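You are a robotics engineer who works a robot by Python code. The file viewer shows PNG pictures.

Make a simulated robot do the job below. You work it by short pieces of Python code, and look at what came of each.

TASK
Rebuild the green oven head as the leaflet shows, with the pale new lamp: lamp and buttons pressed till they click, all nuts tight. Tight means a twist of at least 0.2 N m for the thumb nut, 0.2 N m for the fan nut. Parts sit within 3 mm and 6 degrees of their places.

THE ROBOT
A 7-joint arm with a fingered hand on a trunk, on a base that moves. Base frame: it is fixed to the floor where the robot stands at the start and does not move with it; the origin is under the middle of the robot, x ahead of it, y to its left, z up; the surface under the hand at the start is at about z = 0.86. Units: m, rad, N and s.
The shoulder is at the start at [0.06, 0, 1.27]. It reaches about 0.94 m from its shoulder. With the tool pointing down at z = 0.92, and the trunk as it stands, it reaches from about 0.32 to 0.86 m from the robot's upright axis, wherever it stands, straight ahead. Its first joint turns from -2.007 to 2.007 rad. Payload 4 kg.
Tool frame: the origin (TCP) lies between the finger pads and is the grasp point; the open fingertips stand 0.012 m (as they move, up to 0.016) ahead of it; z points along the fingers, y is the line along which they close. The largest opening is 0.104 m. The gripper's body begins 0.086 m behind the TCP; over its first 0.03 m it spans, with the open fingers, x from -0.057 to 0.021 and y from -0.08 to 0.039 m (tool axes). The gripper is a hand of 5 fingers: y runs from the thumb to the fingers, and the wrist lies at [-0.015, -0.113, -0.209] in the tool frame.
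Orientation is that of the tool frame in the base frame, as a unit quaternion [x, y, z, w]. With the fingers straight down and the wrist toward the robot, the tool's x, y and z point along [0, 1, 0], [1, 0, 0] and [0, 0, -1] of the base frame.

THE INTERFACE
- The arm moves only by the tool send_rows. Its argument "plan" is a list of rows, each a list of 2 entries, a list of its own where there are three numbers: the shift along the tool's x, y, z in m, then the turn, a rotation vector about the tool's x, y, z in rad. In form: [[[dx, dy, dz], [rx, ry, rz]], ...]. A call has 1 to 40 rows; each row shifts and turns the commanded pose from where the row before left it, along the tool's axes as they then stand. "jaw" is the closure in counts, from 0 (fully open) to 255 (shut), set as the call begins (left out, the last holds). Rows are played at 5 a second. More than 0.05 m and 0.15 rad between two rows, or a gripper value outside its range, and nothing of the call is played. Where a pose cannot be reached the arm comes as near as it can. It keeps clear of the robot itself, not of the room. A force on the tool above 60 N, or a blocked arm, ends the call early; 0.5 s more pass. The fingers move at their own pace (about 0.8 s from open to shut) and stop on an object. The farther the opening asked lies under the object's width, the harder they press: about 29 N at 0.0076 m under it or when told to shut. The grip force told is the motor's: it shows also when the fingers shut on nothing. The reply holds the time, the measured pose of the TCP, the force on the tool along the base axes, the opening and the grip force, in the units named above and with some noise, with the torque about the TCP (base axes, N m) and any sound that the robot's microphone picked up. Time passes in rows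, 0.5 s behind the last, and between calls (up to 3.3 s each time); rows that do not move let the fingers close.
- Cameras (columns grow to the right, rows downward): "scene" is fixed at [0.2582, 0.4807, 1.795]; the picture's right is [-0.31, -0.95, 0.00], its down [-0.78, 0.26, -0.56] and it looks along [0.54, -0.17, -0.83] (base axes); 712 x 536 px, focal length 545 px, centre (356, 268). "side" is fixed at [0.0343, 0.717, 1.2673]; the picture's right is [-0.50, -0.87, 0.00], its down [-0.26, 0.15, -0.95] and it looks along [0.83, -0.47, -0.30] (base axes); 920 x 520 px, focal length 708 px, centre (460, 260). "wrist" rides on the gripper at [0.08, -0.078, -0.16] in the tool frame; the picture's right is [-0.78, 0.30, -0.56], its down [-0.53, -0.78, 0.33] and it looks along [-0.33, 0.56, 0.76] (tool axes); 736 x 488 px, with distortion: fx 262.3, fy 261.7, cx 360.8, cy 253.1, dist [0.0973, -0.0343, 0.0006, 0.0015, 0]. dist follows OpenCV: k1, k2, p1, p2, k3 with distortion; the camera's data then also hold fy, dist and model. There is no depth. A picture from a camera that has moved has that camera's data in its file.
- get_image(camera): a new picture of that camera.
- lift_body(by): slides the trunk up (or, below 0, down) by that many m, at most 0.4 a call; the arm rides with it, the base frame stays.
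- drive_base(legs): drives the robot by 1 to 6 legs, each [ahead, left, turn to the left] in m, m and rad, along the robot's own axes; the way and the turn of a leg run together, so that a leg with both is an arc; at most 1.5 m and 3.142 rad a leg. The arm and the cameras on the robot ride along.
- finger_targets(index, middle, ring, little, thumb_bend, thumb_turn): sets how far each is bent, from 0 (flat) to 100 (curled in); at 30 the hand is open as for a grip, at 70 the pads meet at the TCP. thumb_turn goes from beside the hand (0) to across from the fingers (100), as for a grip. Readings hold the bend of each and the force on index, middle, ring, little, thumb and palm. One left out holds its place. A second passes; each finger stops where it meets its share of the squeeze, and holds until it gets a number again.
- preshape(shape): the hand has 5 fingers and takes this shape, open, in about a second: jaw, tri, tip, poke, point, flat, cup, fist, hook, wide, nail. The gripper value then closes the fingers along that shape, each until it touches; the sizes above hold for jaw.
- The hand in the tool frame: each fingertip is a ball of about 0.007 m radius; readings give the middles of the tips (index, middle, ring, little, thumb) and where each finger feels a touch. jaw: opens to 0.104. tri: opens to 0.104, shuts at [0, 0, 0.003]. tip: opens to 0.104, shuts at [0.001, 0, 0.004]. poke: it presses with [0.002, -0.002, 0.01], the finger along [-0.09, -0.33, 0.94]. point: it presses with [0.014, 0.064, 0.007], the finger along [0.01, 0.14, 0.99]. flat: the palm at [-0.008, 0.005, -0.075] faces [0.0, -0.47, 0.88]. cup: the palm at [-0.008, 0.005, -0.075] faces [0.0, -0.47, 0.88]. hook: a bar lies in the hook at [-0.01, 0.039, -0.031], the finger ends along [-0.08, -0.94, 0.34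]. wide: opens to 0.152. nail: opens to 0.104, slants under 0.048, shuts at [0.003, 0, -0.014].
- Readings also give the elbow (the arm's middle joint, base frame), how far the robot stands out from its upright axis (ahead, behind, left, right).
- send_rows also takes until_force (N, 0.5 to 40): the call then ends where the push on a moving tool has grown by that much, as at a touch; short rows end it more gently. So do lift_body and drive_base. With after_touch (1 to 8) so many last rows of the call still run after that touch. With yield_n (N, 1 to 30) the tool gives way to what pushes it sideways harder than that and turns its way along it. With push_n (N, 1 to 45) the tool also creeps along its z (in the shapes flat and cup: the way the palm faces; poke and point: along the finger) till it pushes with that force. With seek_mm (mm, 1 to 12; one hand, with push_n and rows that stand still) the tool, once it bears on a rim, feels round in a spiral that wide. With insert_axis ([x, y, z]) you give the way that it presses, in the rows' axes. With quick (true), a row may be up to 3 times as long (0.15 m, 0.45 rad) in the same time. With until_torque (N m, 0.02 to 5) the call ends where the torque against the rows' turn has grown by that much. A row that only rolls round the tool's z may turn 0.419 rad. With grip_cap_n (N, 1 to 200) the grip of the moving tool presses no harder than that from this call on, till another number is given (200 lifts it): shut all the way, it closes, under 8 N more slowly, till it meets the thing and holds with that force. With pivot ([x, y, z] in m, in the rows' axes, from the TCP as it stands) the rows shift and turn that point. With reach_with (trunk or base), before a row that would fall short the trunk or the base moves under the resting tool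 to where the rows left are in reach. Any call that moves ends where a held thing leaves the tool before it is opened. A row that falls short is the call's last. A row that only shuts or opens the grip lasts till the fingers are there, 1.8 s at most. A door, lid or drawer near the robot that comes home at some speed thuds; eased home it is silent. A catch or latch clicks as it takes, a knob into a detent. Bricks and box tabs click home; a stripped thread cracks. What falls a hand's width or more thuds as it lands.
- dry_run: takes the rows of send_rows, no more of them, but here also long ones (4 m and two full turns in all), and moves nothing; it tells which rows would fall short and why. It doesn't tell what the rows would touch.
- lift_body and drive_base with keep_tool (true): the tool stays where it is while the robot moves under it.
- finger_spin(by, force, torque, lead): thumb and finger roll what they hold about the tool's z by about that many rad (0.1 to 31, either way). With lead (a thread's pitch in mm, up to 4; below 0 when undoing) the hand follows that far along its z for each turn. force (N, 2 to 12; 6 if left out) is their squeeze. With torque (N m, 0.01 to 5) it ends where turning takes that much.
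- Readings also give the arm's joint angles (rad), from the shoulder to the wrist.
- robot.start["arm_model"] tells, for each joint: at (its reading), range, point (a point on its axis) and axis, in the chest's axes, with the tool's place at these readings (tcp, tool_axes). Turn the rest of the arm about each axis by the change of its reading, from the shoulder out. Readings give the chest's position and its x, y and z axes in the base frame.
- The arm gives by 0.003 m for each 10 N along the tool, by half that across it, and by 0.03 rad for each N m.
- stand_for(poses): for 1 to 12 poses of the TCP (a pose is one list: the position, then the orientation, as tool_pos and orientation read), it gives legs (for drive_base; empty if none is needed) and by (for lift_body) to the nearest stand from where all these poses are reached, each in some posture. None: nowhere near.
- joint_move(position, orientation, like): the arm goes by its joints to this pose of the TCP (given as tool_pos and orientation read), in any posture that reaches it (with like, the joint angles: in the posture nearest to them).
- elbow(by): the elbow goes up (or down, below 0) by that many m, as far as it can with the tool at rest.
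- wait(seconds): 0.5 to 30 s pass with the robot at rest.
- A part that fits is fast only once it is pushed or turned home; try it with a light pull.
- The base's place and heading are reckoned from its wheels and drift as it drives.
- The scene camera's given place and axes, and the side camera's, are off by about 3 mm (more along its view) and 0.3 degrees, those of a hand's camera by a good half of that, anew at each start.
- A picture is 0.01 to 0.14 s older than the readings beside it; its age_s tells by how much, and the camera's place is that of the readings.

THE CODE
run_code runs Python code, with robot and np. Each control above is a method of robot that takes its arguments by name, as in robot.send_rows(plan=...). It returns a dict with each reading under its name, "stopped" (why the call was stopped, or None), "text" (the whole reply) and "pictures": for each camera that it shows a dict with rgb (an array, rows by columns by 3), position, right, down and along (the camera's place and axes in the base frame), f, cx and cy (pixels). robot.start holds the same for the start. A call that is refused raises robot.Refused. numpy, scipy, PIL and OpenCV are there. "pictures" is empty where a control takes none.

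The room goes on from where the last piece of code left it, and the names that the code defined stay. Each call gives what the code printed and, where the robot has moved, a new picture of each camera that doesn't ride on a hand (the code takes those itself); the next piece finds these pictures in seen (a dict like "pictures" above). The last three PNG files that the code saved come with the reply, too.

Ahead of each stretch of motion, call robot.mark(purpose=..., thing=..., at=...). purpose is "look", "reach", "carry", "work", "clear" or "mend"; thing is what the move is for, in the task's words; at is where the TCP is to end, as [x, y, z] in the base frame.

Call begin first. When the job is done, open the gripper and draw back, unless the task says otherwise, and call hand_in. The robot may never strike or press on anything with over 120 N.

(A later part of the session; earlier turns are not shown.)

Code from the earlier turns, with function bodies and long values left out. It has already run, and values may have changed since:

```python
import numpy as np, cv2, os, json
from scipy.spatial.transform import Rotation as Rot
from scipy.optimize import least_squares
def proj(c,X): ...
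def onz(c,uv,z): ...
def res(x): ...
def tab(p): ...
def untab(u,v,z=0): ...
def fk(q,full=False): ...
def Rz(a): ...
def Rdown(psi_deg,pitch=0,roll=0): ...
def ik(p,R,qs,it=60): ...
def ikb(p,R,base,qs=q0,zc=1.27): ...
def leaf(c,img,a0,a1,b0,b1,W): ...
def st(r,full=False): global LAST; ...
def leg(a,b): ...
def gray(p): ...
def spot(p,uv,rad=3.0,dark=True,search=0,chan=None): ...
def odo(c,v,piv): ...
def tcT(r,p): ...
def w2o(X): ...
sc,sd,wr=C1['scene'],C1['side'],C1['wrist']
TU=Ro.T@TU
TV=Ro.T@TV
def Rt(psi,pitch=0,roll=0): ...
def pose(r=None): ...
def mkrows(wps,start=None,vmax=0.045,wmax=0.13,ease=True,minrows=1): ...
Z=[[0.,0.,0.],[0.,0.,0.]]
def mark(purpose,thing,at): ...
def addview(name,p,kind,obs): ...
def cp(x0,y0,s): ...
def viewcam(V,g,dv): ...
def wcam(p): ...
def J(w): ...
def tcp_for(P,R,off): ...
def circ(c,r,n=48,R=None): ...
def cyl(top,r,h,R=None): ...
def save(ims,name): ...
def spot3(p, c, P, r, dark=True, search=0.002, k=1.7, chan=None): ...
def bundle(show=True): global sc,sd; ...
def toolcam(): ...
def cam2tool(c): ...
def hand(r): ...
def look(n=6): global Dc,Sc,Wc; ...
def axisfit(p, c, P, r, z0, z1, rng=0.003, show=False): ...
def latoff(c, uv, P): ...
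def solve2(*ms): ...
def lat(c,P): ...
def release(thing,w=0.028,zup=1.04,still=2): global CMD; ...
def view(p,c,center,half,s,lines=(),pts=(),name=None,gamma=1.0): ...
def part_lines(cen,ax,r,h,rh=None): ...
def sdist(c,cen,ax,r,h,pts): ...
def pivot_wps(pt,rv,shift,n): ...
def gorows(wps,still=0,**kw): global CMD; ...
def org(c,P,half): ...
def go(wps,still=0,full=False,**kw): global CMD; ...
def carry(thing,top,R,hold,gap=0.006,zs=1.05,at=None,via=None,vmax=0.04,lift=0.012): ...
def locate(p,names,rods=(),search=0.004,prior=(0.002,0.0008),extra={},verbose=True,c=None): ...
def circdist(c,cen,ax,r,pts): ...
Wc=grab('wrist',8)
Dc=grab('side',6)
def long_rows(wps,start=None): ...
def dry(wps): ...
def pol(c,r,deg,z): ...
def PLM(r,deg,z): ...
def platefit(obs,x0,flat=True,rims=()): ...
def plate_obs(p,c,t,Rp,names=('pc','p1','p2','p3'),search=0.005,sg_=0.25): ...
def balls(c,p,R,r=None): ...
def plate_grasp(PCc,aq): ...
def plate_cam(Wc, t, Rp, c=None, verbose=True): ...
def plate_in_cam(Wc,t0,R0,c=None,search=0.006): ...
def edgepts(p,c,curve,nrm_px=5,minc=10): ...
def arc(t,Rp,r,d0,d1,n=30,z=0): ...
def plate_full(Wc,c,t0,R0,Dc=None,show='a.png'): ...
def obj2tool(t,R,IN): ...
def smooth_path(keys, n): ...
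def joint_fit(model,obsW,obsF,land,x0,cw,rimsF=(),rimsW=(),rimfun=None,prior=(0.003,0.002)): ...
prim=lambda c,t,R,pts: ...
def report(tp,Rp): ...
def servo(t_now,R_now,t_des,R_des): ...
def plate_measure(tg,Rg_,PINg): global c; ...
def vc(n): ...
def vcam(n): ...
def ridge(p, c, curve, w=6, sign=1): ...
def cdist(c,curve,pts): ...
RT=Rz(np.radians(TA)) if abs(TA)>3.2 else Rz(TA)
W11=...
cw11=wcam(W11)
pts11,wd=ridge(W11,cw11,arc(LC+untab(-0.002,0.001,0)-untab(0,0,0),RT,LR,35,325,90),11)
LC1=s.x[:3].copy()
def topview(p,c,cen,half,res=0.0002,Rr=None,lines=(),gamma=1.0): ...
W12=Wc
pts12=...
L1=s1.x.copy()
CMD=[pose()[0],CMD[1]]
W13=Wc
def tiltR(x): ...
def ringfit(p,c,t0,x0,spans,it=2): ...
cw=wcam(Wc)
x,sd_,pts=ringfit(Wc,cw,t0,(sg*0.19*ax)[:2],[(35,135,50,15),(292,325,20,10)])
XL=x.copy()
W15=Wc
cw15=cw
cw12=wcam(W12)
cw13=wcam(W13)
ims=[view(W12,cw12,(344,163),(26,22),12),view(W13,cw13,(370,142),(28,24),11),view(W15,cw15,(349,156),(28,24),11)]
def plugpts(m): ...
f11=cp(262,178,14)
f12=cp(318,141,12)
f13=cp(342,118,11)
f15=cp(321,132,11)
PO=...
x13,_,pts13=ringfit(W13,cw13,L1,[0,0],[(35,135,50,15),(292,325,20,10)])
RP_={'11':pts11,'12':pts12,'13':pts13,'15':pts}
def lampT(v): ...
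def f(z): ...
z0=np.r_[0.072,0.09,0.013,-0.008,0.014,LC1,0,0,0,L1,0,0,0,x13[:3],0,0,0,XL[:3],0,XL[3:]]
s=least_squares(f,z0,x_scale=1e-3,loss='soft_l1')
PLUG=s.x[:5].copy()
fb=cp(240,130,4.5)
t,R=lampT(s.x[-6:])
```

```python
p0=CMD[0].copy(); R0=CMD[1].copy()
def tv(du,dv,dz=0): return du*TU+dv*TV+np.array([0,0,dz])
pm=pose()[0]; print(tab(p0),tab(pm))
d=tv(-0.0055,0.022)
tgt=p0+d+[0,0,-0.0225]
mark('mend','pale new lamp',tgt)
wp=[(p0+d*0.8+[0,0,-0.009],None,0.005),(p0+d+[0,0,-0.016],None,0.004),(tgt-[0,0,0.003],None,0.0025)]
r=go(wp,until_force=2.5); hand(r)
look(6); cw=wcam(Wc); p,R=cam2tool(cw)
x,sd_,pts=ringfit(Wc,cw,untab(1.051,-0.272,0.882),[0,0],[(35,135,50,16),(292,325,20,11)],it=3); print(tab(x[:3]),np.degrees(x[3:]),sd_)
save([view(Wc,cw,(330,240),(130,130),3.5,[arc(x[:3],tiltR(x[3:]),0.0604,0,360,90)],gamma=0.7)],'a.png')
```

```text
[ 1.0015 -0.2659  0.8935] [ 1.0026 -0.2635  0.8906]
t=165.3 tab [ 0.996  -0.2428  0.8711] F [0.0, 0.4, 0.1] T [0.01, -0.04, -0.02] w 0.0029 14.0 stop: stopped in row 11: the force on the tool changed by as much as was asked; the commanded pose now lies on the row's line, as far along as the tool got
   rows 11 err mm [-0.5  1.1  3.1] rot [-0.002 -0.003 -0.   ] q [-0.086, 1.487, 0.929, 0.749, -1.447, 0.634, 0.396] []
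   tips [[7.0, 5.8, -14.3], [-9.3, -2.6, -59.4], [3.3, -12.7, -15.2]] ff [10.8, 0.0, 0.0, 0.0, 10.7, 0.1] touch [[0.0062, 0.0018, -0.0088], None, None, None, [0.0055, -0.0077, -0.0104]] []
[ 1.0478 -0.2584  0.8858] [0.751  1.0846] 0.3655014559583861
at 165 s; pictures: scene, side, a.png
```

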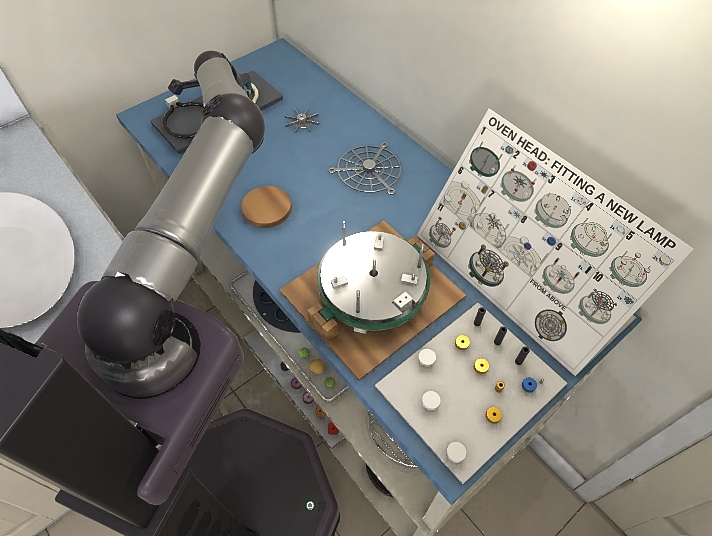

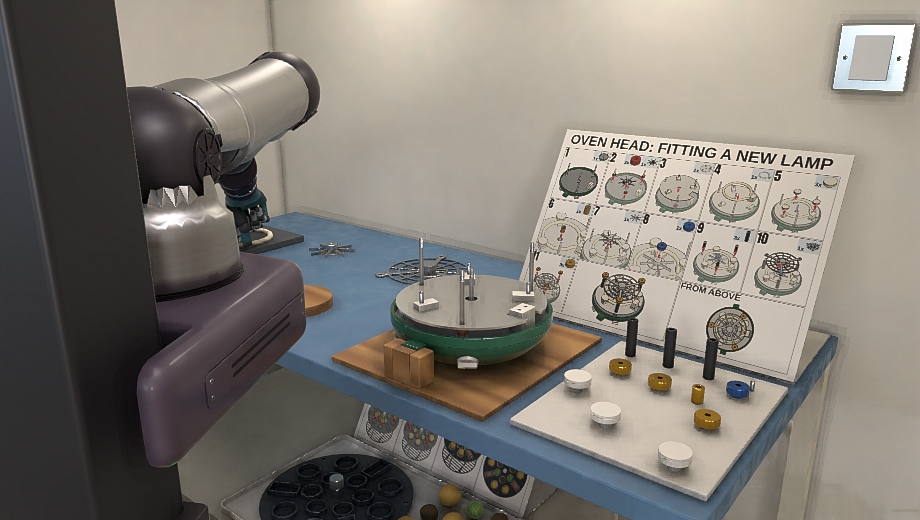

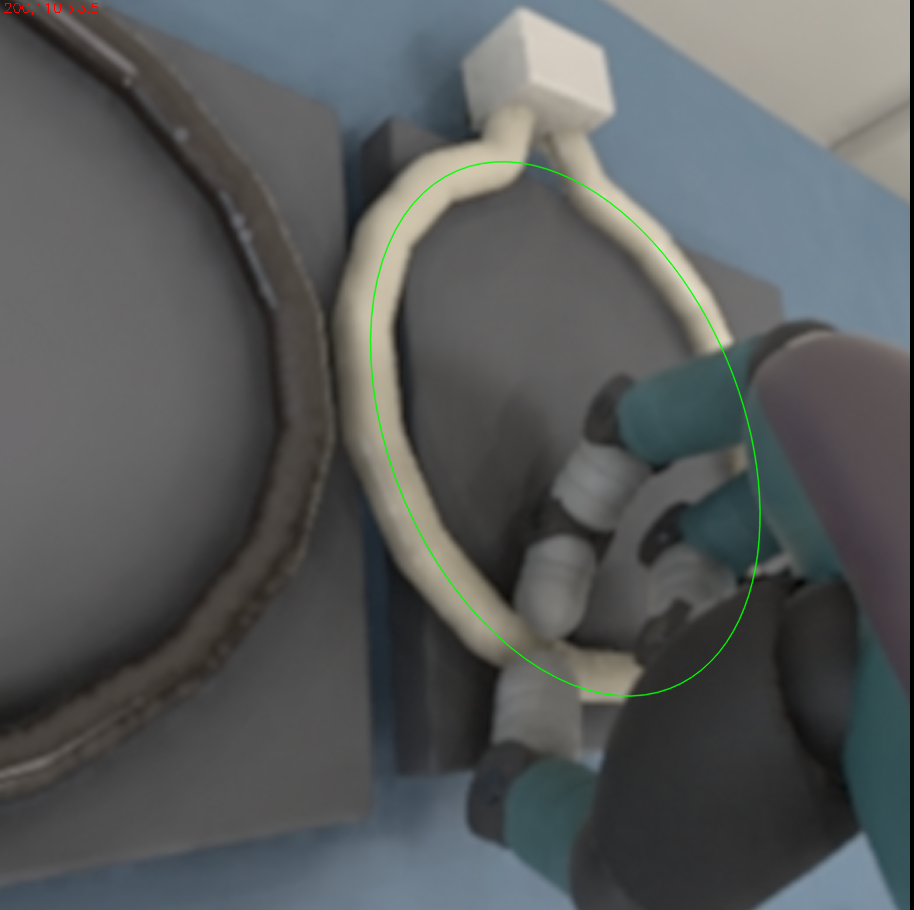

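```python
W16=Wc; cw16=cw
ln=[np.array([untab(0.96,v,0.881),untab(1.14,v,0.881)]) for v in (-0.19,-0.2,-0.21)]
save([topview(W12,cw12,untab(1.05,-0.22,0.881),0.11,0.00025,lines=ln,gamma=0.5),topview(W16,cw16,untab(1.05,-0.22,0.881),0.11,0.00025,lines=ln,gamma=0.5)],'a.png')
```

```text
at 165 s; pictures: a.png
```

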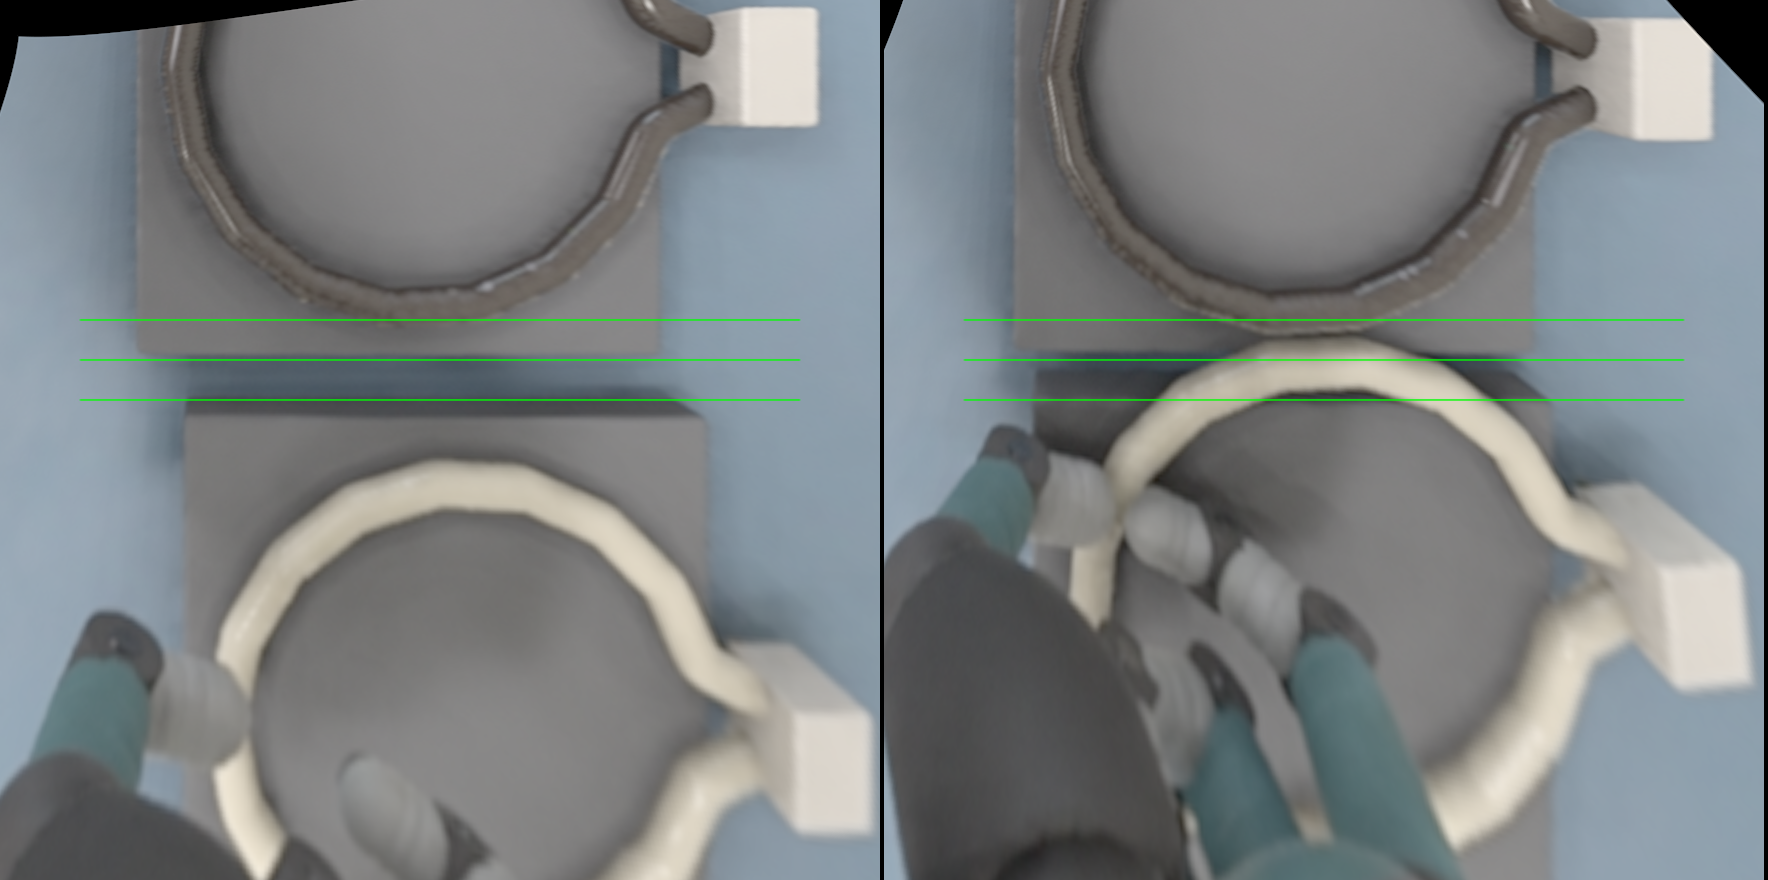

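```python
LC2=untab(1.050,-0.2615,0.881)
YG=-38.4; Rg=Rt(YG,-1.5,0)
print('tool y z-comp',Rg[2,1])
YC=0.0105
tgt=tcp_for(LC2+[0,0,0.002],Rg,[-0.001,YC,0.0035]); hov=tgt+[0,0,0.02]
p0=CMD[0].copy(); print(tab(p0),tab(tgt))
wp=[(p0+[0,0,0.012],None,0.008),(p0*0.7+hov*0.3+[0,0,0.018],None,0.02),(hov,Rg,0.02)]
rows,end=mkrows(wp); t=robot.dry_run(plan=rows+long_rows([(tgt-[0,0,0.004],Rg)],start=end))['text']; print(t[:250])
if t.startswith('every row'):
    mark('reach','pale new lamp',tgt)
    r=st(robot.send_rows(plan=[Z]*2+rows,jaw=J(0.021))); CMD=list(end); hand(r); print(r['joint angles'])
    r=st(robot.finger_targets(index=44,middle=44,thumb_bend=58),True)
    look(6); cw=wcam(Wc); p,R=cam2tool(cw)
    x,sd_,pts=ringfit(Wc,cw,LC2,[0,0],[(35,175,60,16)],it=3); print(tab(x[:3]),np.degrees(x[3:]),sd_)
    save([view(Wc,cw,(320,290),(150,150),3.2,[arc(x[:3],tiltR(x[3:]),0.0604,0,360,90)]+balls(cw,p,R),gamma=0.7),view(Dc,sd,LC2+[0,0,0.02],(45,45),9)],'a.png')
```

```text
tool y z-comp 0.026176948307873153
[ 0.996  -0.2439  0.8711] [ 1.0423 -0.2541  0.8862]
every row is in reach
fingertips at the last pose, as now bent (base frame): [[1.461, 0.431, 0.896], [1.447, 0.418, 0.941], [1.441, 0.404, 0.948], [1.436, 0.393, 0.953], [1.443, 0.433, 0.897]]
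t=168.0 tab [ 1.0437 -0.2539  0.9058] F [0.6, -0.9, 0.7] T [0.06, 0.03, 0.02] w 0.021 0.1 stop: None
   tips [[2.9, 18.3, -14.2], [-9.1, -3.7, -48.0], [3.6, -17.4, -14.9]] ff [0.1, 0.0, 0.1, 0.1, 0.0, 0.0] touch None []
[-0.215, 1.564, 1.08, 0.382, -1.25, 0.737, 0.223]
time: 169.3
tool_pos: [1.4548, 0.4271, 0.9059]
orientation: [0.801, 0.598, 0.008, 0.011]
ft_force: [-0.1, -0.3, 0.2]
mean force: [0.25, 0.24, 0.03]
wrist_torque: [-0.02, 0.01, 0.03]
grip_width: 0.0292
finger_force: 0.1
shape: fingers
bend: [62.0, 78.0, 95.0, 96.0, 56.0, 100.0]
finger forces: [0.0, 0.0, 0.0, 0.0, 0.0, 0.0]
fingertips: [[0.0054, 0.0249, -0.003], [-0.01, 0.0082, -0.0234], [-0.0252, -0.0072, -0.0559], [-0.0363, -0.0089, -0.0621], [-0.0044, -0.0186, 0.0]]
joint angles: [-0.215, 1.562, 1.079, 0.386, -1.251, 0.735, 0.227]
elbow: [0.9895, 0.4936, 1.174]
trunk travel left (down, up): [-0.752, 0.238]
robot x, y, heading: [0.6341, 0.6925, -0.696]
stands out: [0.865, 0.276, 0.357, 0.276]
chest position: [0.6363, 0.6916, 1.1719]
chest axes: [[0.7705, -0.6374, -0.0025], [0.6374, 0.7705, -0.0015], [0.0028, -0.0004, 1.0]]
[ 1.0524 -0.2616  0.8814] [0.4924 0.1791] 0.4403790244000988
at 169 s; pictures: scene, side, a.png
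```

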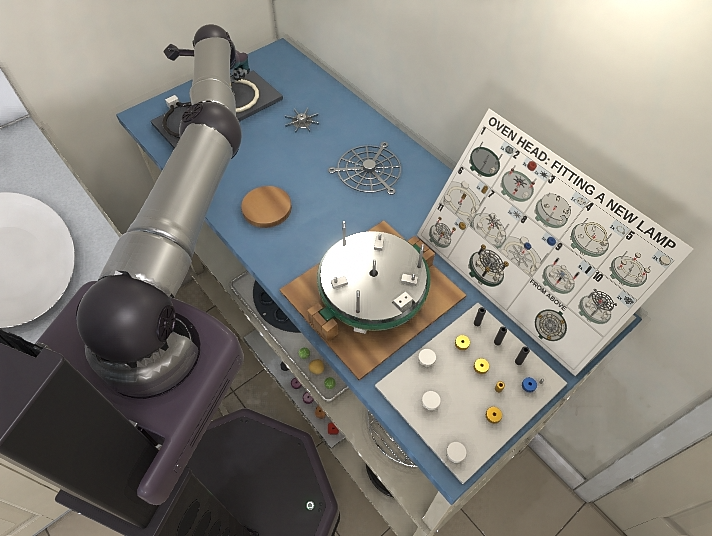

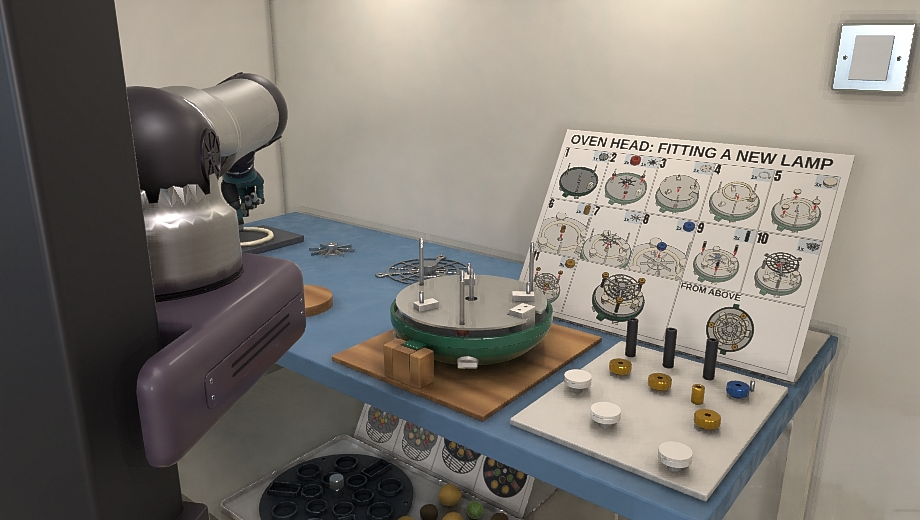

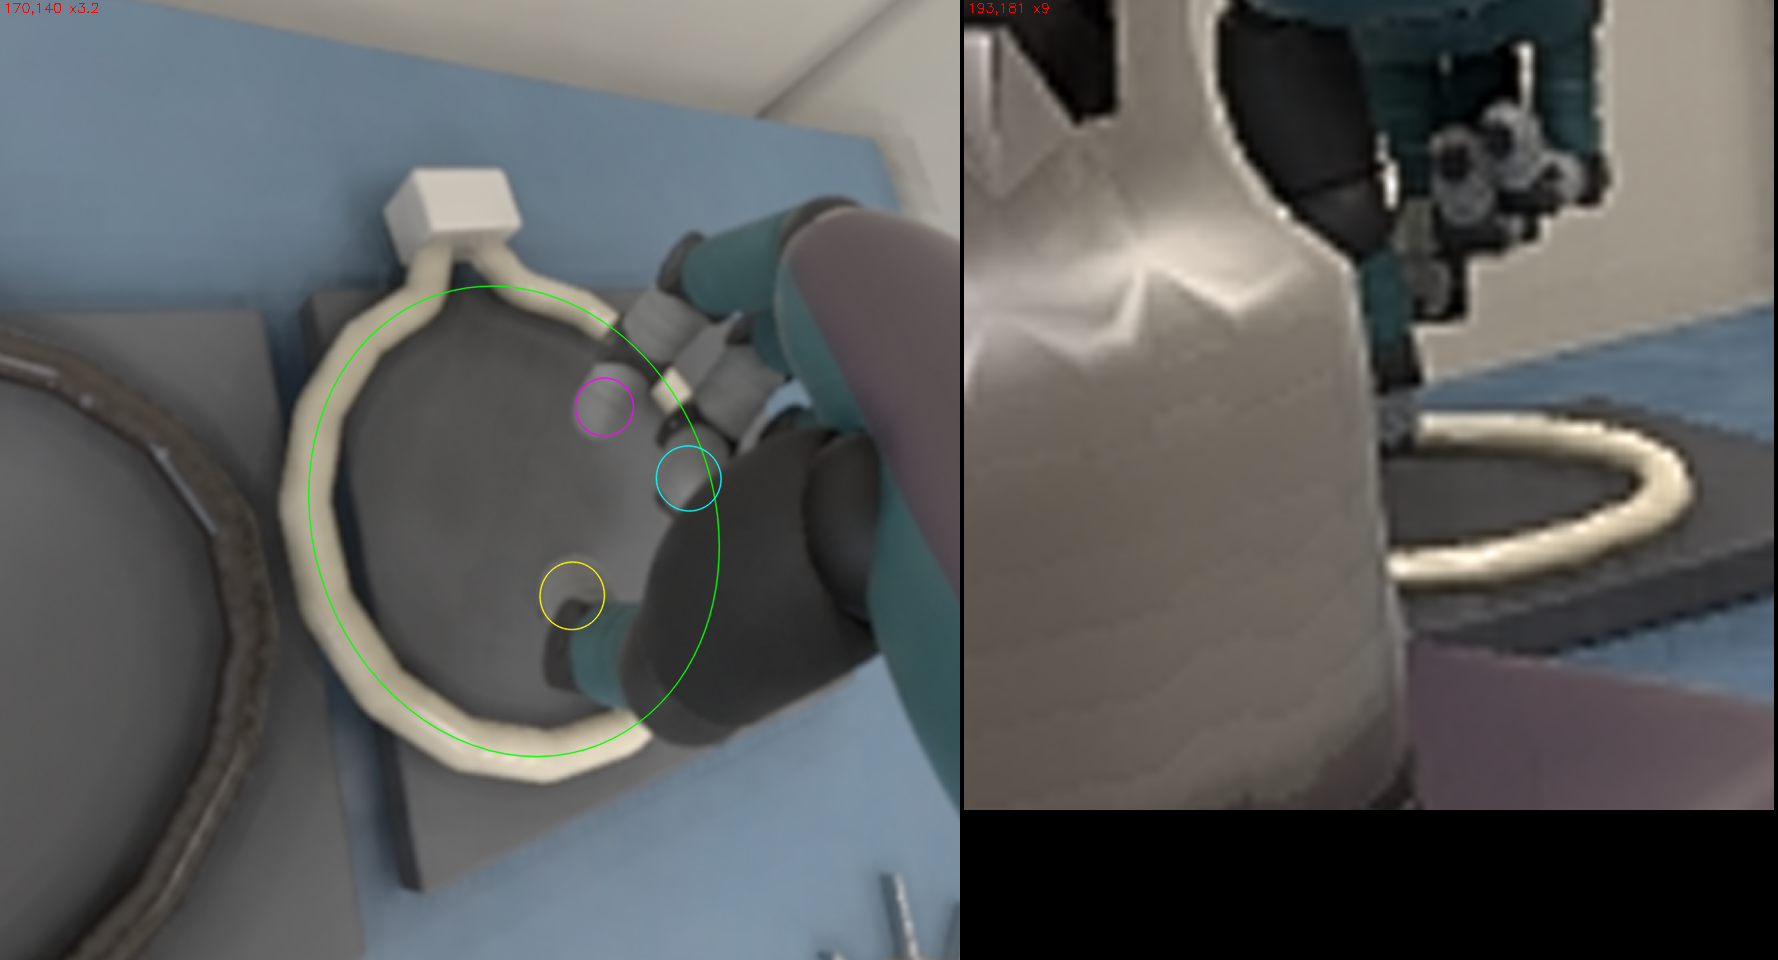

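```python
r=robot.wait(seconds=1.0); st(r); print(r['bend'],r['fingertips'])
```

```text
t=170.3 tab [ 1.044  -0.2538  0.9059] F [0.4, 0.3, 1.1] T [-0.01, -0.03, 0.01] w 0.0457 0.0 stop: None
[49.0, 62.0, 95.0, 96.0, 55.0, 100.0] [[0.006, 0.0348, 0.0021], [-0.0123, 0.027, -0.0083], [-0.0252, -0.0072, -0.0559], [-0.0363, -0.0089, -0.0621], [-0.0064, -0.0243, 0.0021]]
at 170 s; pictures: scene, side
```

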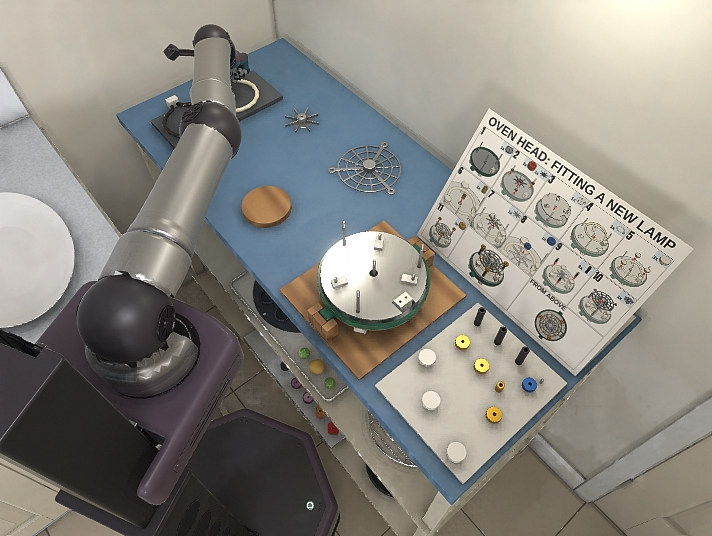

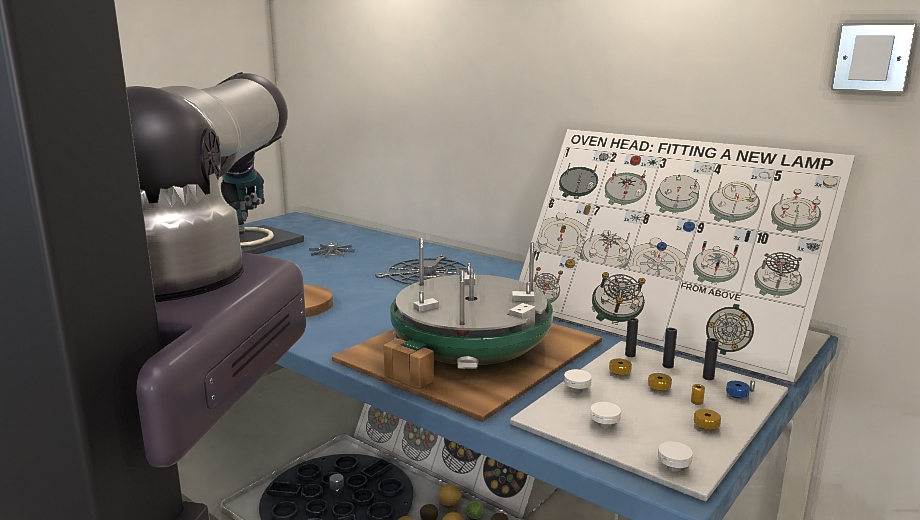

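```python
pc_,Rc_=cam2tool(cw); Cl=x[:3].copy(); print('ring centre in tool',Rc_.T@(Cl-pc_))
Rg=CMD[1]; want=np.array([-0.0045,0.0115,0.0])
d=(Cl-pc_)-Rg@want; d[2]=0; print(d)
tgt=CMD[0]+d; tgt[2]=0.8872+(CMD[0][2]-pose()[0][2])
wp=[(tgt+[0,0,0.006],None,0.003),(tgt-[0,0,0.004],None,0.0016)]
r=go(wp,until_force=2.0); hand(r); print(r['bend'])
look(6); cw=wcam(Wc); p,R=cam2tool(cw)
x,sd_,pts=ringfit(Wc,cw,Cl,[0,0],[(35,170,60,16)],it=3); print(tab(x[:3]),np.degrees(x[3:]),sd_,'in tool',R.T@(x[:3]-p))
save([view(Wc,cw,(320,290),(150,150),3.2,[arc(x[:3],tiltR(x[3:]),0.0604,0,360,90)]+balls(cw,p,R),gamma=0.7),view(Dc,sd,LC2+[0,0,0.02],(45,45),9)],'a.png')
```

```text
ring centre in tool [-0.0014  0.0111  0.027 ]
[0.0012 0.0028 0.    ]
t=173.4 tab [ 1.0451 -0.2519  0.8881] F [-1.2, -0.6, 2.9] T [0.06, 0.06, -0.02] w 0.0481 1.4 stop: stopped in row 12: the force on the tool changed by as much as was asked; the commanded pose now lies on the row's line, as far along as the tool got
   rows 12 err mm [0.6 0.4 4.6] rot [-0.003  0.002 -0.002] q [-0.239, 1.602, 1.073, 0.337, -1.239, 0.716, 0.204] []
   tips [[6.3, 40.3, 3.7], [-10.4, 41.1, 4.1], [-2.0, -21.2, 3.3]] ff [0.1, 0.0, 0.0, 0.0, 2.8, 0.0] touch [None, None, None, None, [0.0009, -0.0259, 0.0119]] []
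[44.0, 44.0, 95.0, 96.0, 60.0, 100.0]
[ 1.051  -0.2631  0.8836] [-0.4229 -1.105 ] 0.4777704296524472 in tool [-0.0032  0.0114  0.0056]
at 173 s; pictures: scene, side, a.png
```

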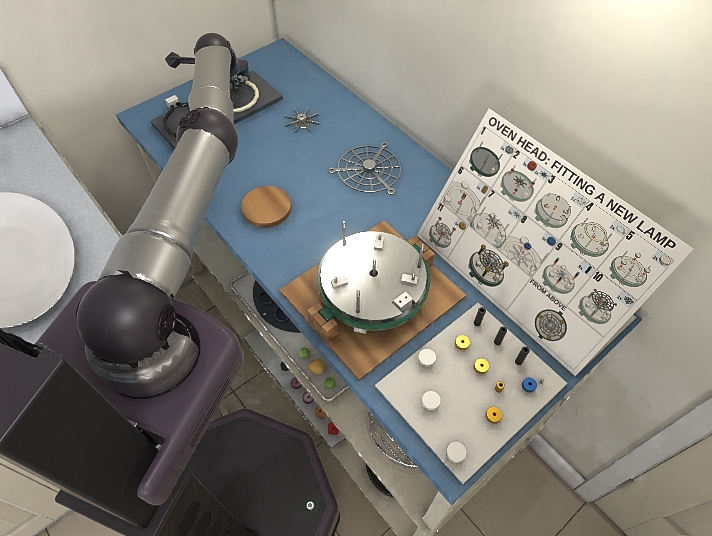

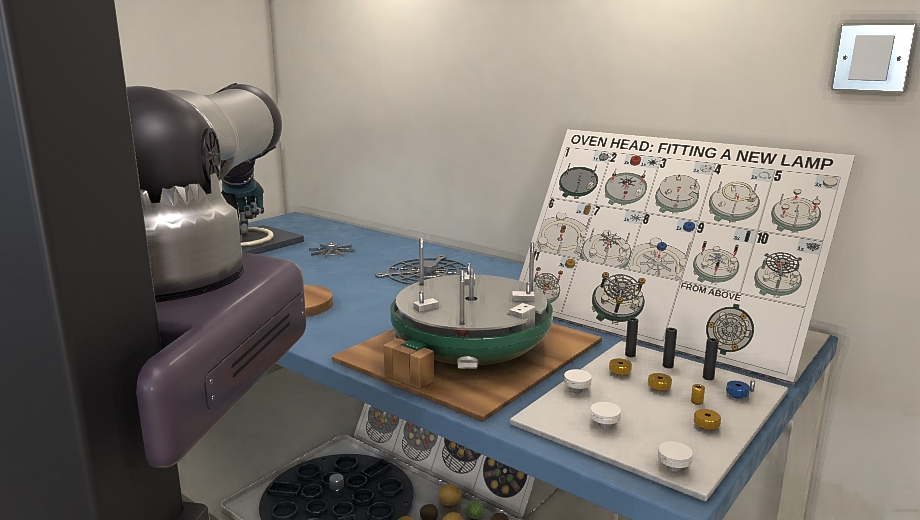

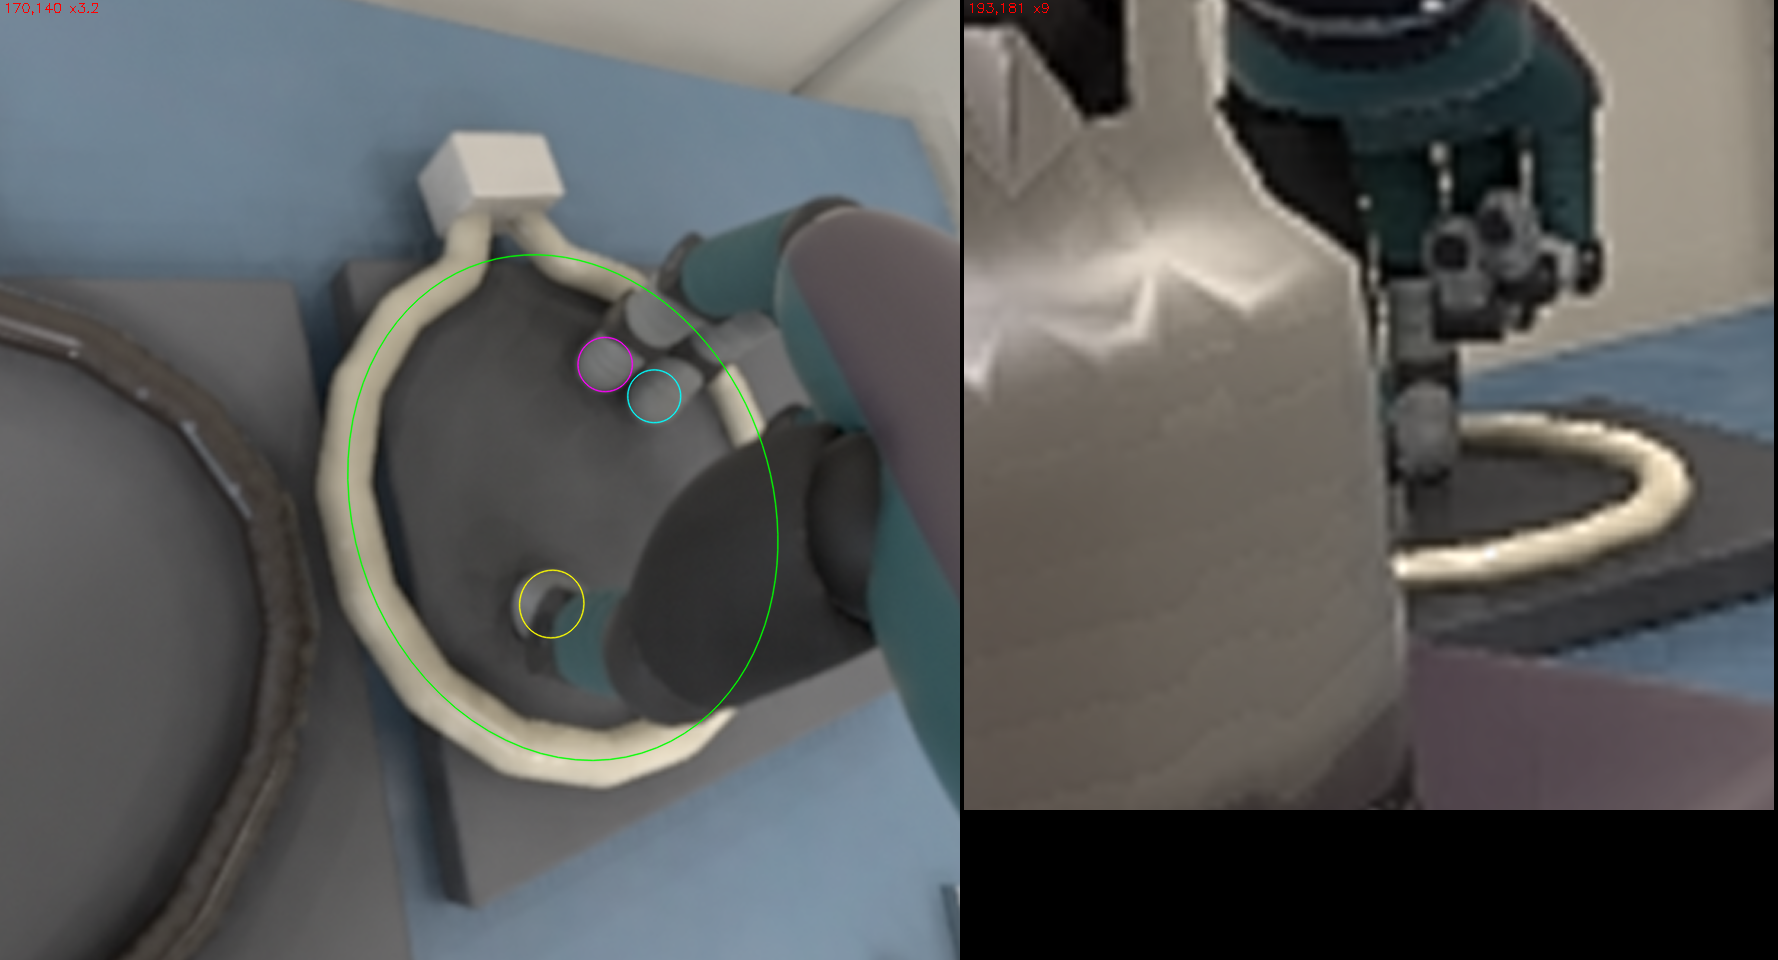

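```python
p0,R0=CMD[0].copy(),CMD[1].copy()
Rn=Rt(YG,0.4,0)
th=np.array([0,-0.026,0.012]); pth=p0+R0@th
yh=Rt(YG)[:,1]
pn=pth+[0,0,0.0013]-0.003*yh-Rn@th
Rm=R0@Rot.from_rotvec(Rot.from_matrix(R0.T@Rn).as_rotvec()*0.5).as_matrix(); pm_=pth+[0,0,0.0013]-Rm@th
t=robot.dry_run(plan=long_rows([(pm_,Rm),(pn,Rn),(pn+[0,0,0.02],Rn)]))['text']; print(t[:250])
if t.startswith('every row'):
    r=gorows([(pm_,Rm),(pn,Rn)],still=1); hand(r)
    look(4); cw=wcam(Wc); p,R=cam2tool(cw)
    x,sd_,pts=ringfit(Wc,cw,Cl,[0,0],[(35,170,60,16)],it=3); print(tab(x[:3]),np.degrees(x[3:]),sd_,'in tool',R.T@(x[:3]-p))
    r=st(robot.finger_targets(index=28,middle=28,thumb_bend=50.5)); hand(r); print(r['bend'])
    r=robot.wait(seconds=0.6); st(r); hand(r); print(r['bend'])
    look(6); cw=wcam(Wc); p,R=cam2tool(cw)
    x,sd_,pts=ringfit(Wc,cw,Cl,[0,0],[(35,150,60,16)],it=3); print(tab(x[:3]),np.degrees(x[3:]),sd_,'in tool',R.T@(x[:3]-p))
    save([view(Wc,cw,(330,280),(120,130),3.8,[arc(x[:3],tiltR(x[3:]),0.0604,0,360,90)]+balls(cw,p,R),gamma=0.7),view(Dc,sd,LC2+[0,0,0.02],(45,45),9)],'a.png')
```

```text
every row is in reach
fingertips at the last pose, as now bent (base frame): [[1.493, 0.424, 0.902], [1.489, 0.408, 0.902], [1.439, 0.408, 0.962], [1.435, 0.397, 0.968], [1.431, 0.434, 0.903]]
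t=174.3 tab [ 1.0434 -0.25    0.8862] F [-0.3, 0.1, 0.8] T [0.0, 0.07, 0.01] w 0.0469 1.1 stop: None
   err mm [ 0.7  0.7 -2.3] rot [-0.003 -0.002  0.   ] q [-0.265, 1.614, 1.091, 0.278, -1.216, 0.763, 0.159] []
   tips [[6.3, 40.3, 3.7], [-10.4, 41.1, 4.1], [-0.4, -21.1, 3.3]] ff [0.0, 0.0, 0.0, 0.0, 1.4, 0.0] touch [None, None, None, None, [0.0039, -0.0238, 0.0125]] []
[ 1.0522 -0.2615  0.8794] [0.8885 0.414 ] 0.5048674786041452 in tool [-0.0046  0.0138  0.0061]
t=175.5 tab [ 1.0445 -0.2507  0.886 ] F [0.2, 0.7, 0.4] T [-0.02, -0.04, 0.0] w 0.0695 0.0 stop: None
   tips [[5.7, 54.0, 3.6], [-11.3, 64.5, 2.9], [-6.2, -29.3, 1.7]] ff [0.0, 0.0, 0.0, 0.0, 0.0, 0.2] touch None []
[34.0, 27.0, 95.0, 96.0, 50.0, 100.0]
t=176.1 tab [ 1.0445 -0.2507  0.8861] F [-0.5, 0.2, -0.3] T [0.01, 0.02, 0.01] w 0.0725 0.1 stop: None
   tips [[5.6, 57.2, 1.8], [-11.4, 63.0, 3.8], [-6.2, -29.3, 1.7]] ff [0.0, 0.1, 0.1, 0.0, 0.1, 0.1] touch None []
[32.0, 28.0, 95.0, 96.0, 51.0, 100.0]
[ 1.0502 -0.2633  0.8897] [-2.8693  1.0492] 0.4177003361238122 in tool [-0.0054  0.0126 -0.0031]
at 176 s; pictures: scene, side, a.png
```

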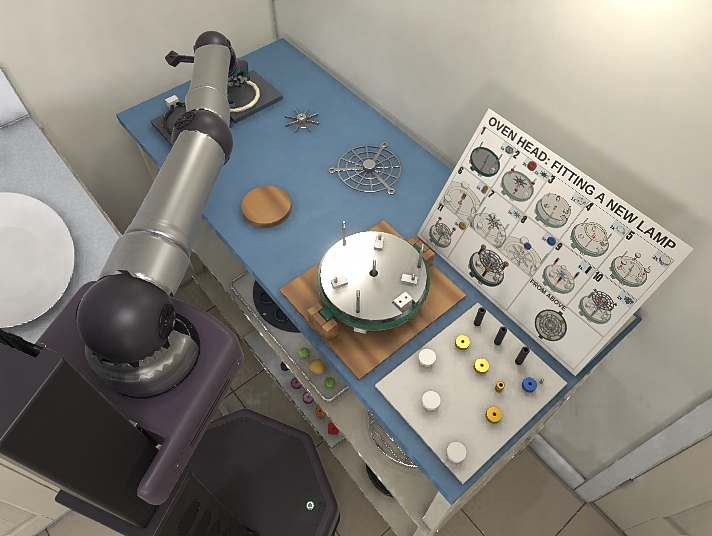

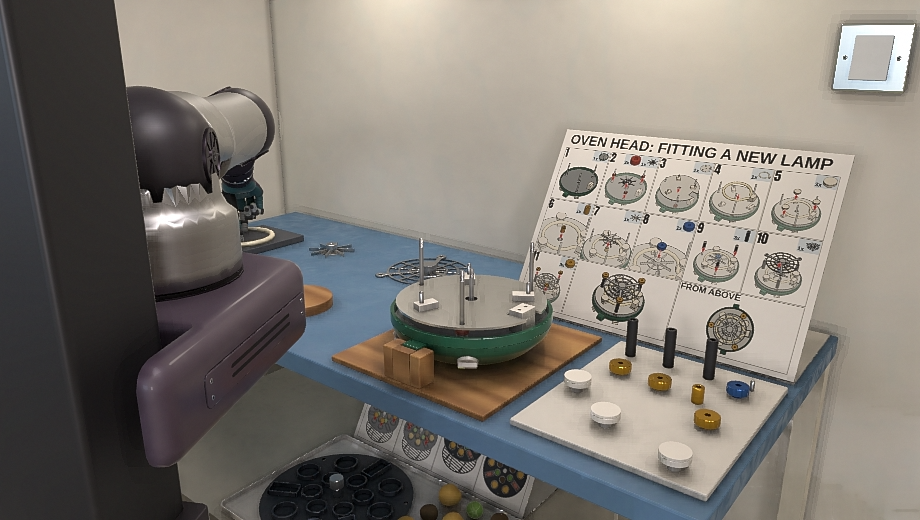

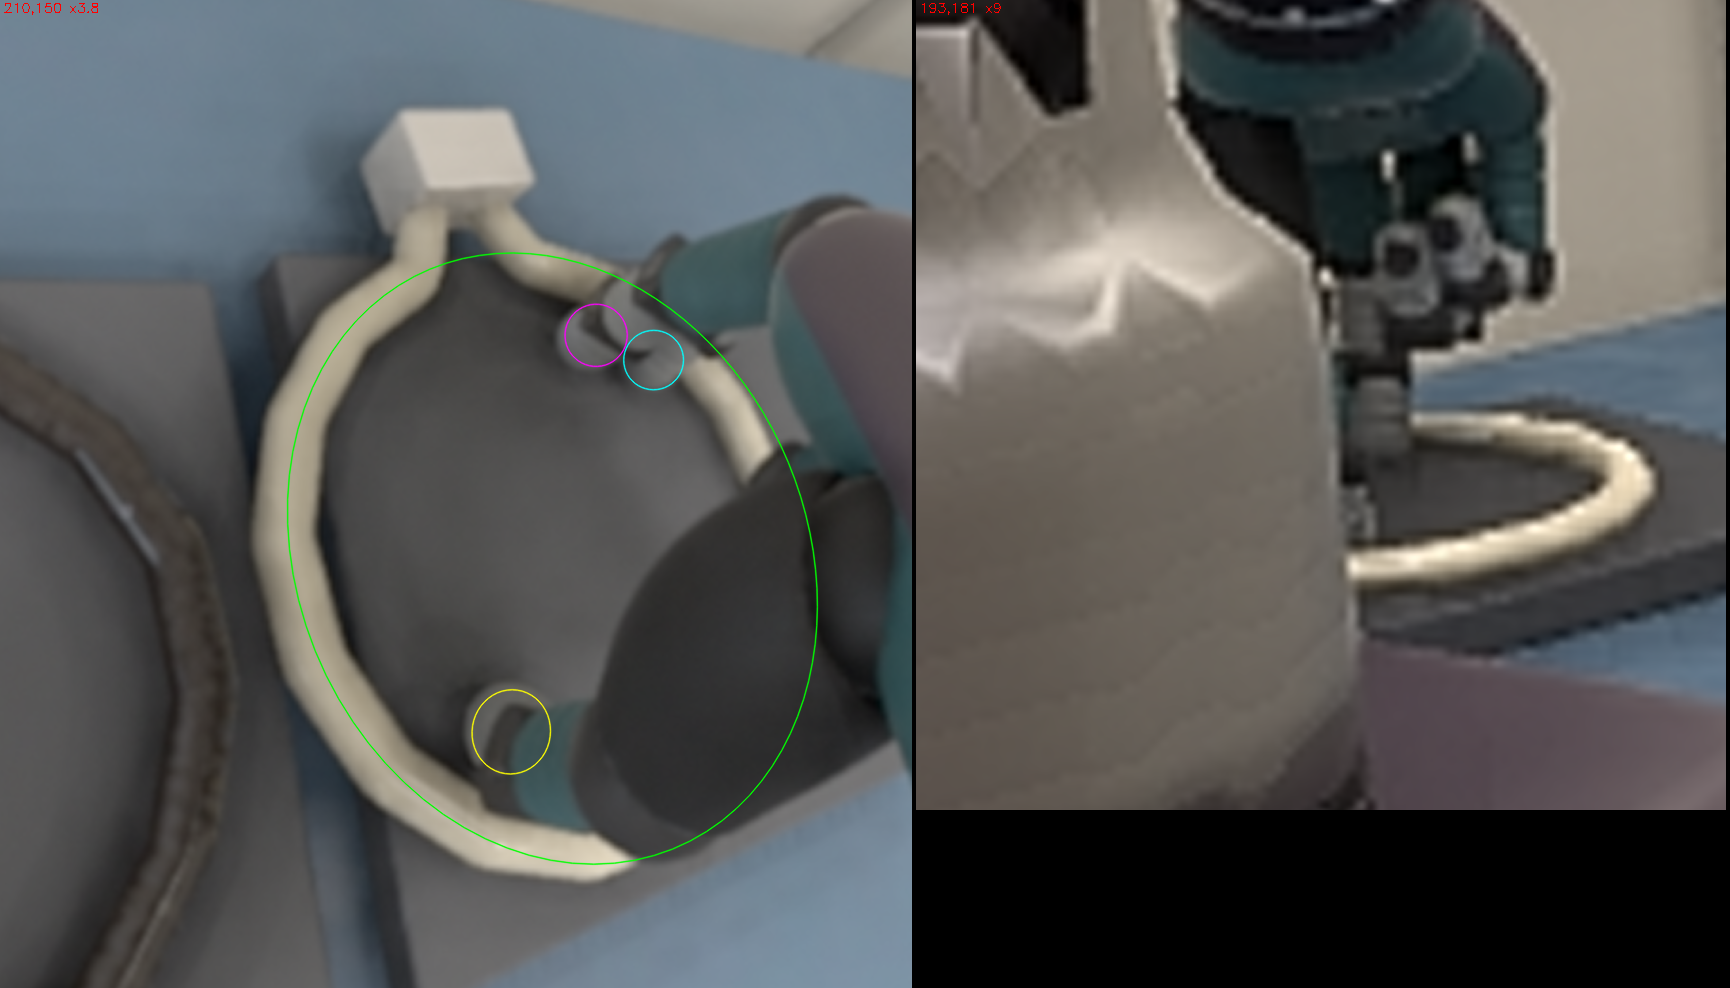

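```python
r=st(robot.finger_targets(index=27.5,thumb_bend=44.5)); hand(r); print(r['bend'])
look(6); cw=wcam(Wc); p,R=cam2tool(cw)
s_=least_squares(lambda q: cdist(cw,arc(np.r_[q[:2],q[2]],RT,0.0604,0,360,720),np.vstack([ridge(Wc,cw,arc(x[:3]*[1,1,0]+[0,0,0.881],RT,0.0604,a,b,n),w)[0].reshape(-1,2) for a,b,n,w in [(35,150,60,16),(338,348,4,9),(268,284,6,10)]])),np.r_[Cl[:2],0.881],x_scale=1e-3,loss='soft_l1',f_scale=0.5)
print(tab(s_.x),R.T@(s_.x-p),np.std(s_.fun))
save([view(Wc,cw,(330,280),(120,130),3.8,[arc(s_.x,RT,0.0604,0,360,90)]+balls(cw,p,R),gamma=0.7),view(Dc,sd,LC2+[0,0,0.02],(45,45),9)],'a.png')
```

```text
t=177.5 tab [ 1.0444 -0.251   0.8898] F [-0.2, -1.5, 6.2] T [-0.05, -0.1, -0.03] w 0.0897 6.0 stop: None
   tips [[7.1, 65.6, 0.1], [-11.4, 62.8, 3.5], [-3.2, -39.5, 2.8]] ff [0.0, 6.1, 0.0, 0.0, 6.1, 0.0] touch [None, [-0.0109, 0.0674, 0.0081], None, None, [-0.0006, -0.045, 0.0075]] []
[26.0, 29.0, 95.0, 96.0, 42.0, 100.0]
[ 1.0496 -0.2594  0.8839] [-0.0029  0.009   0.006 ] 0.8376678307129573
at 178 s; pictures: scene, side, a.png
```

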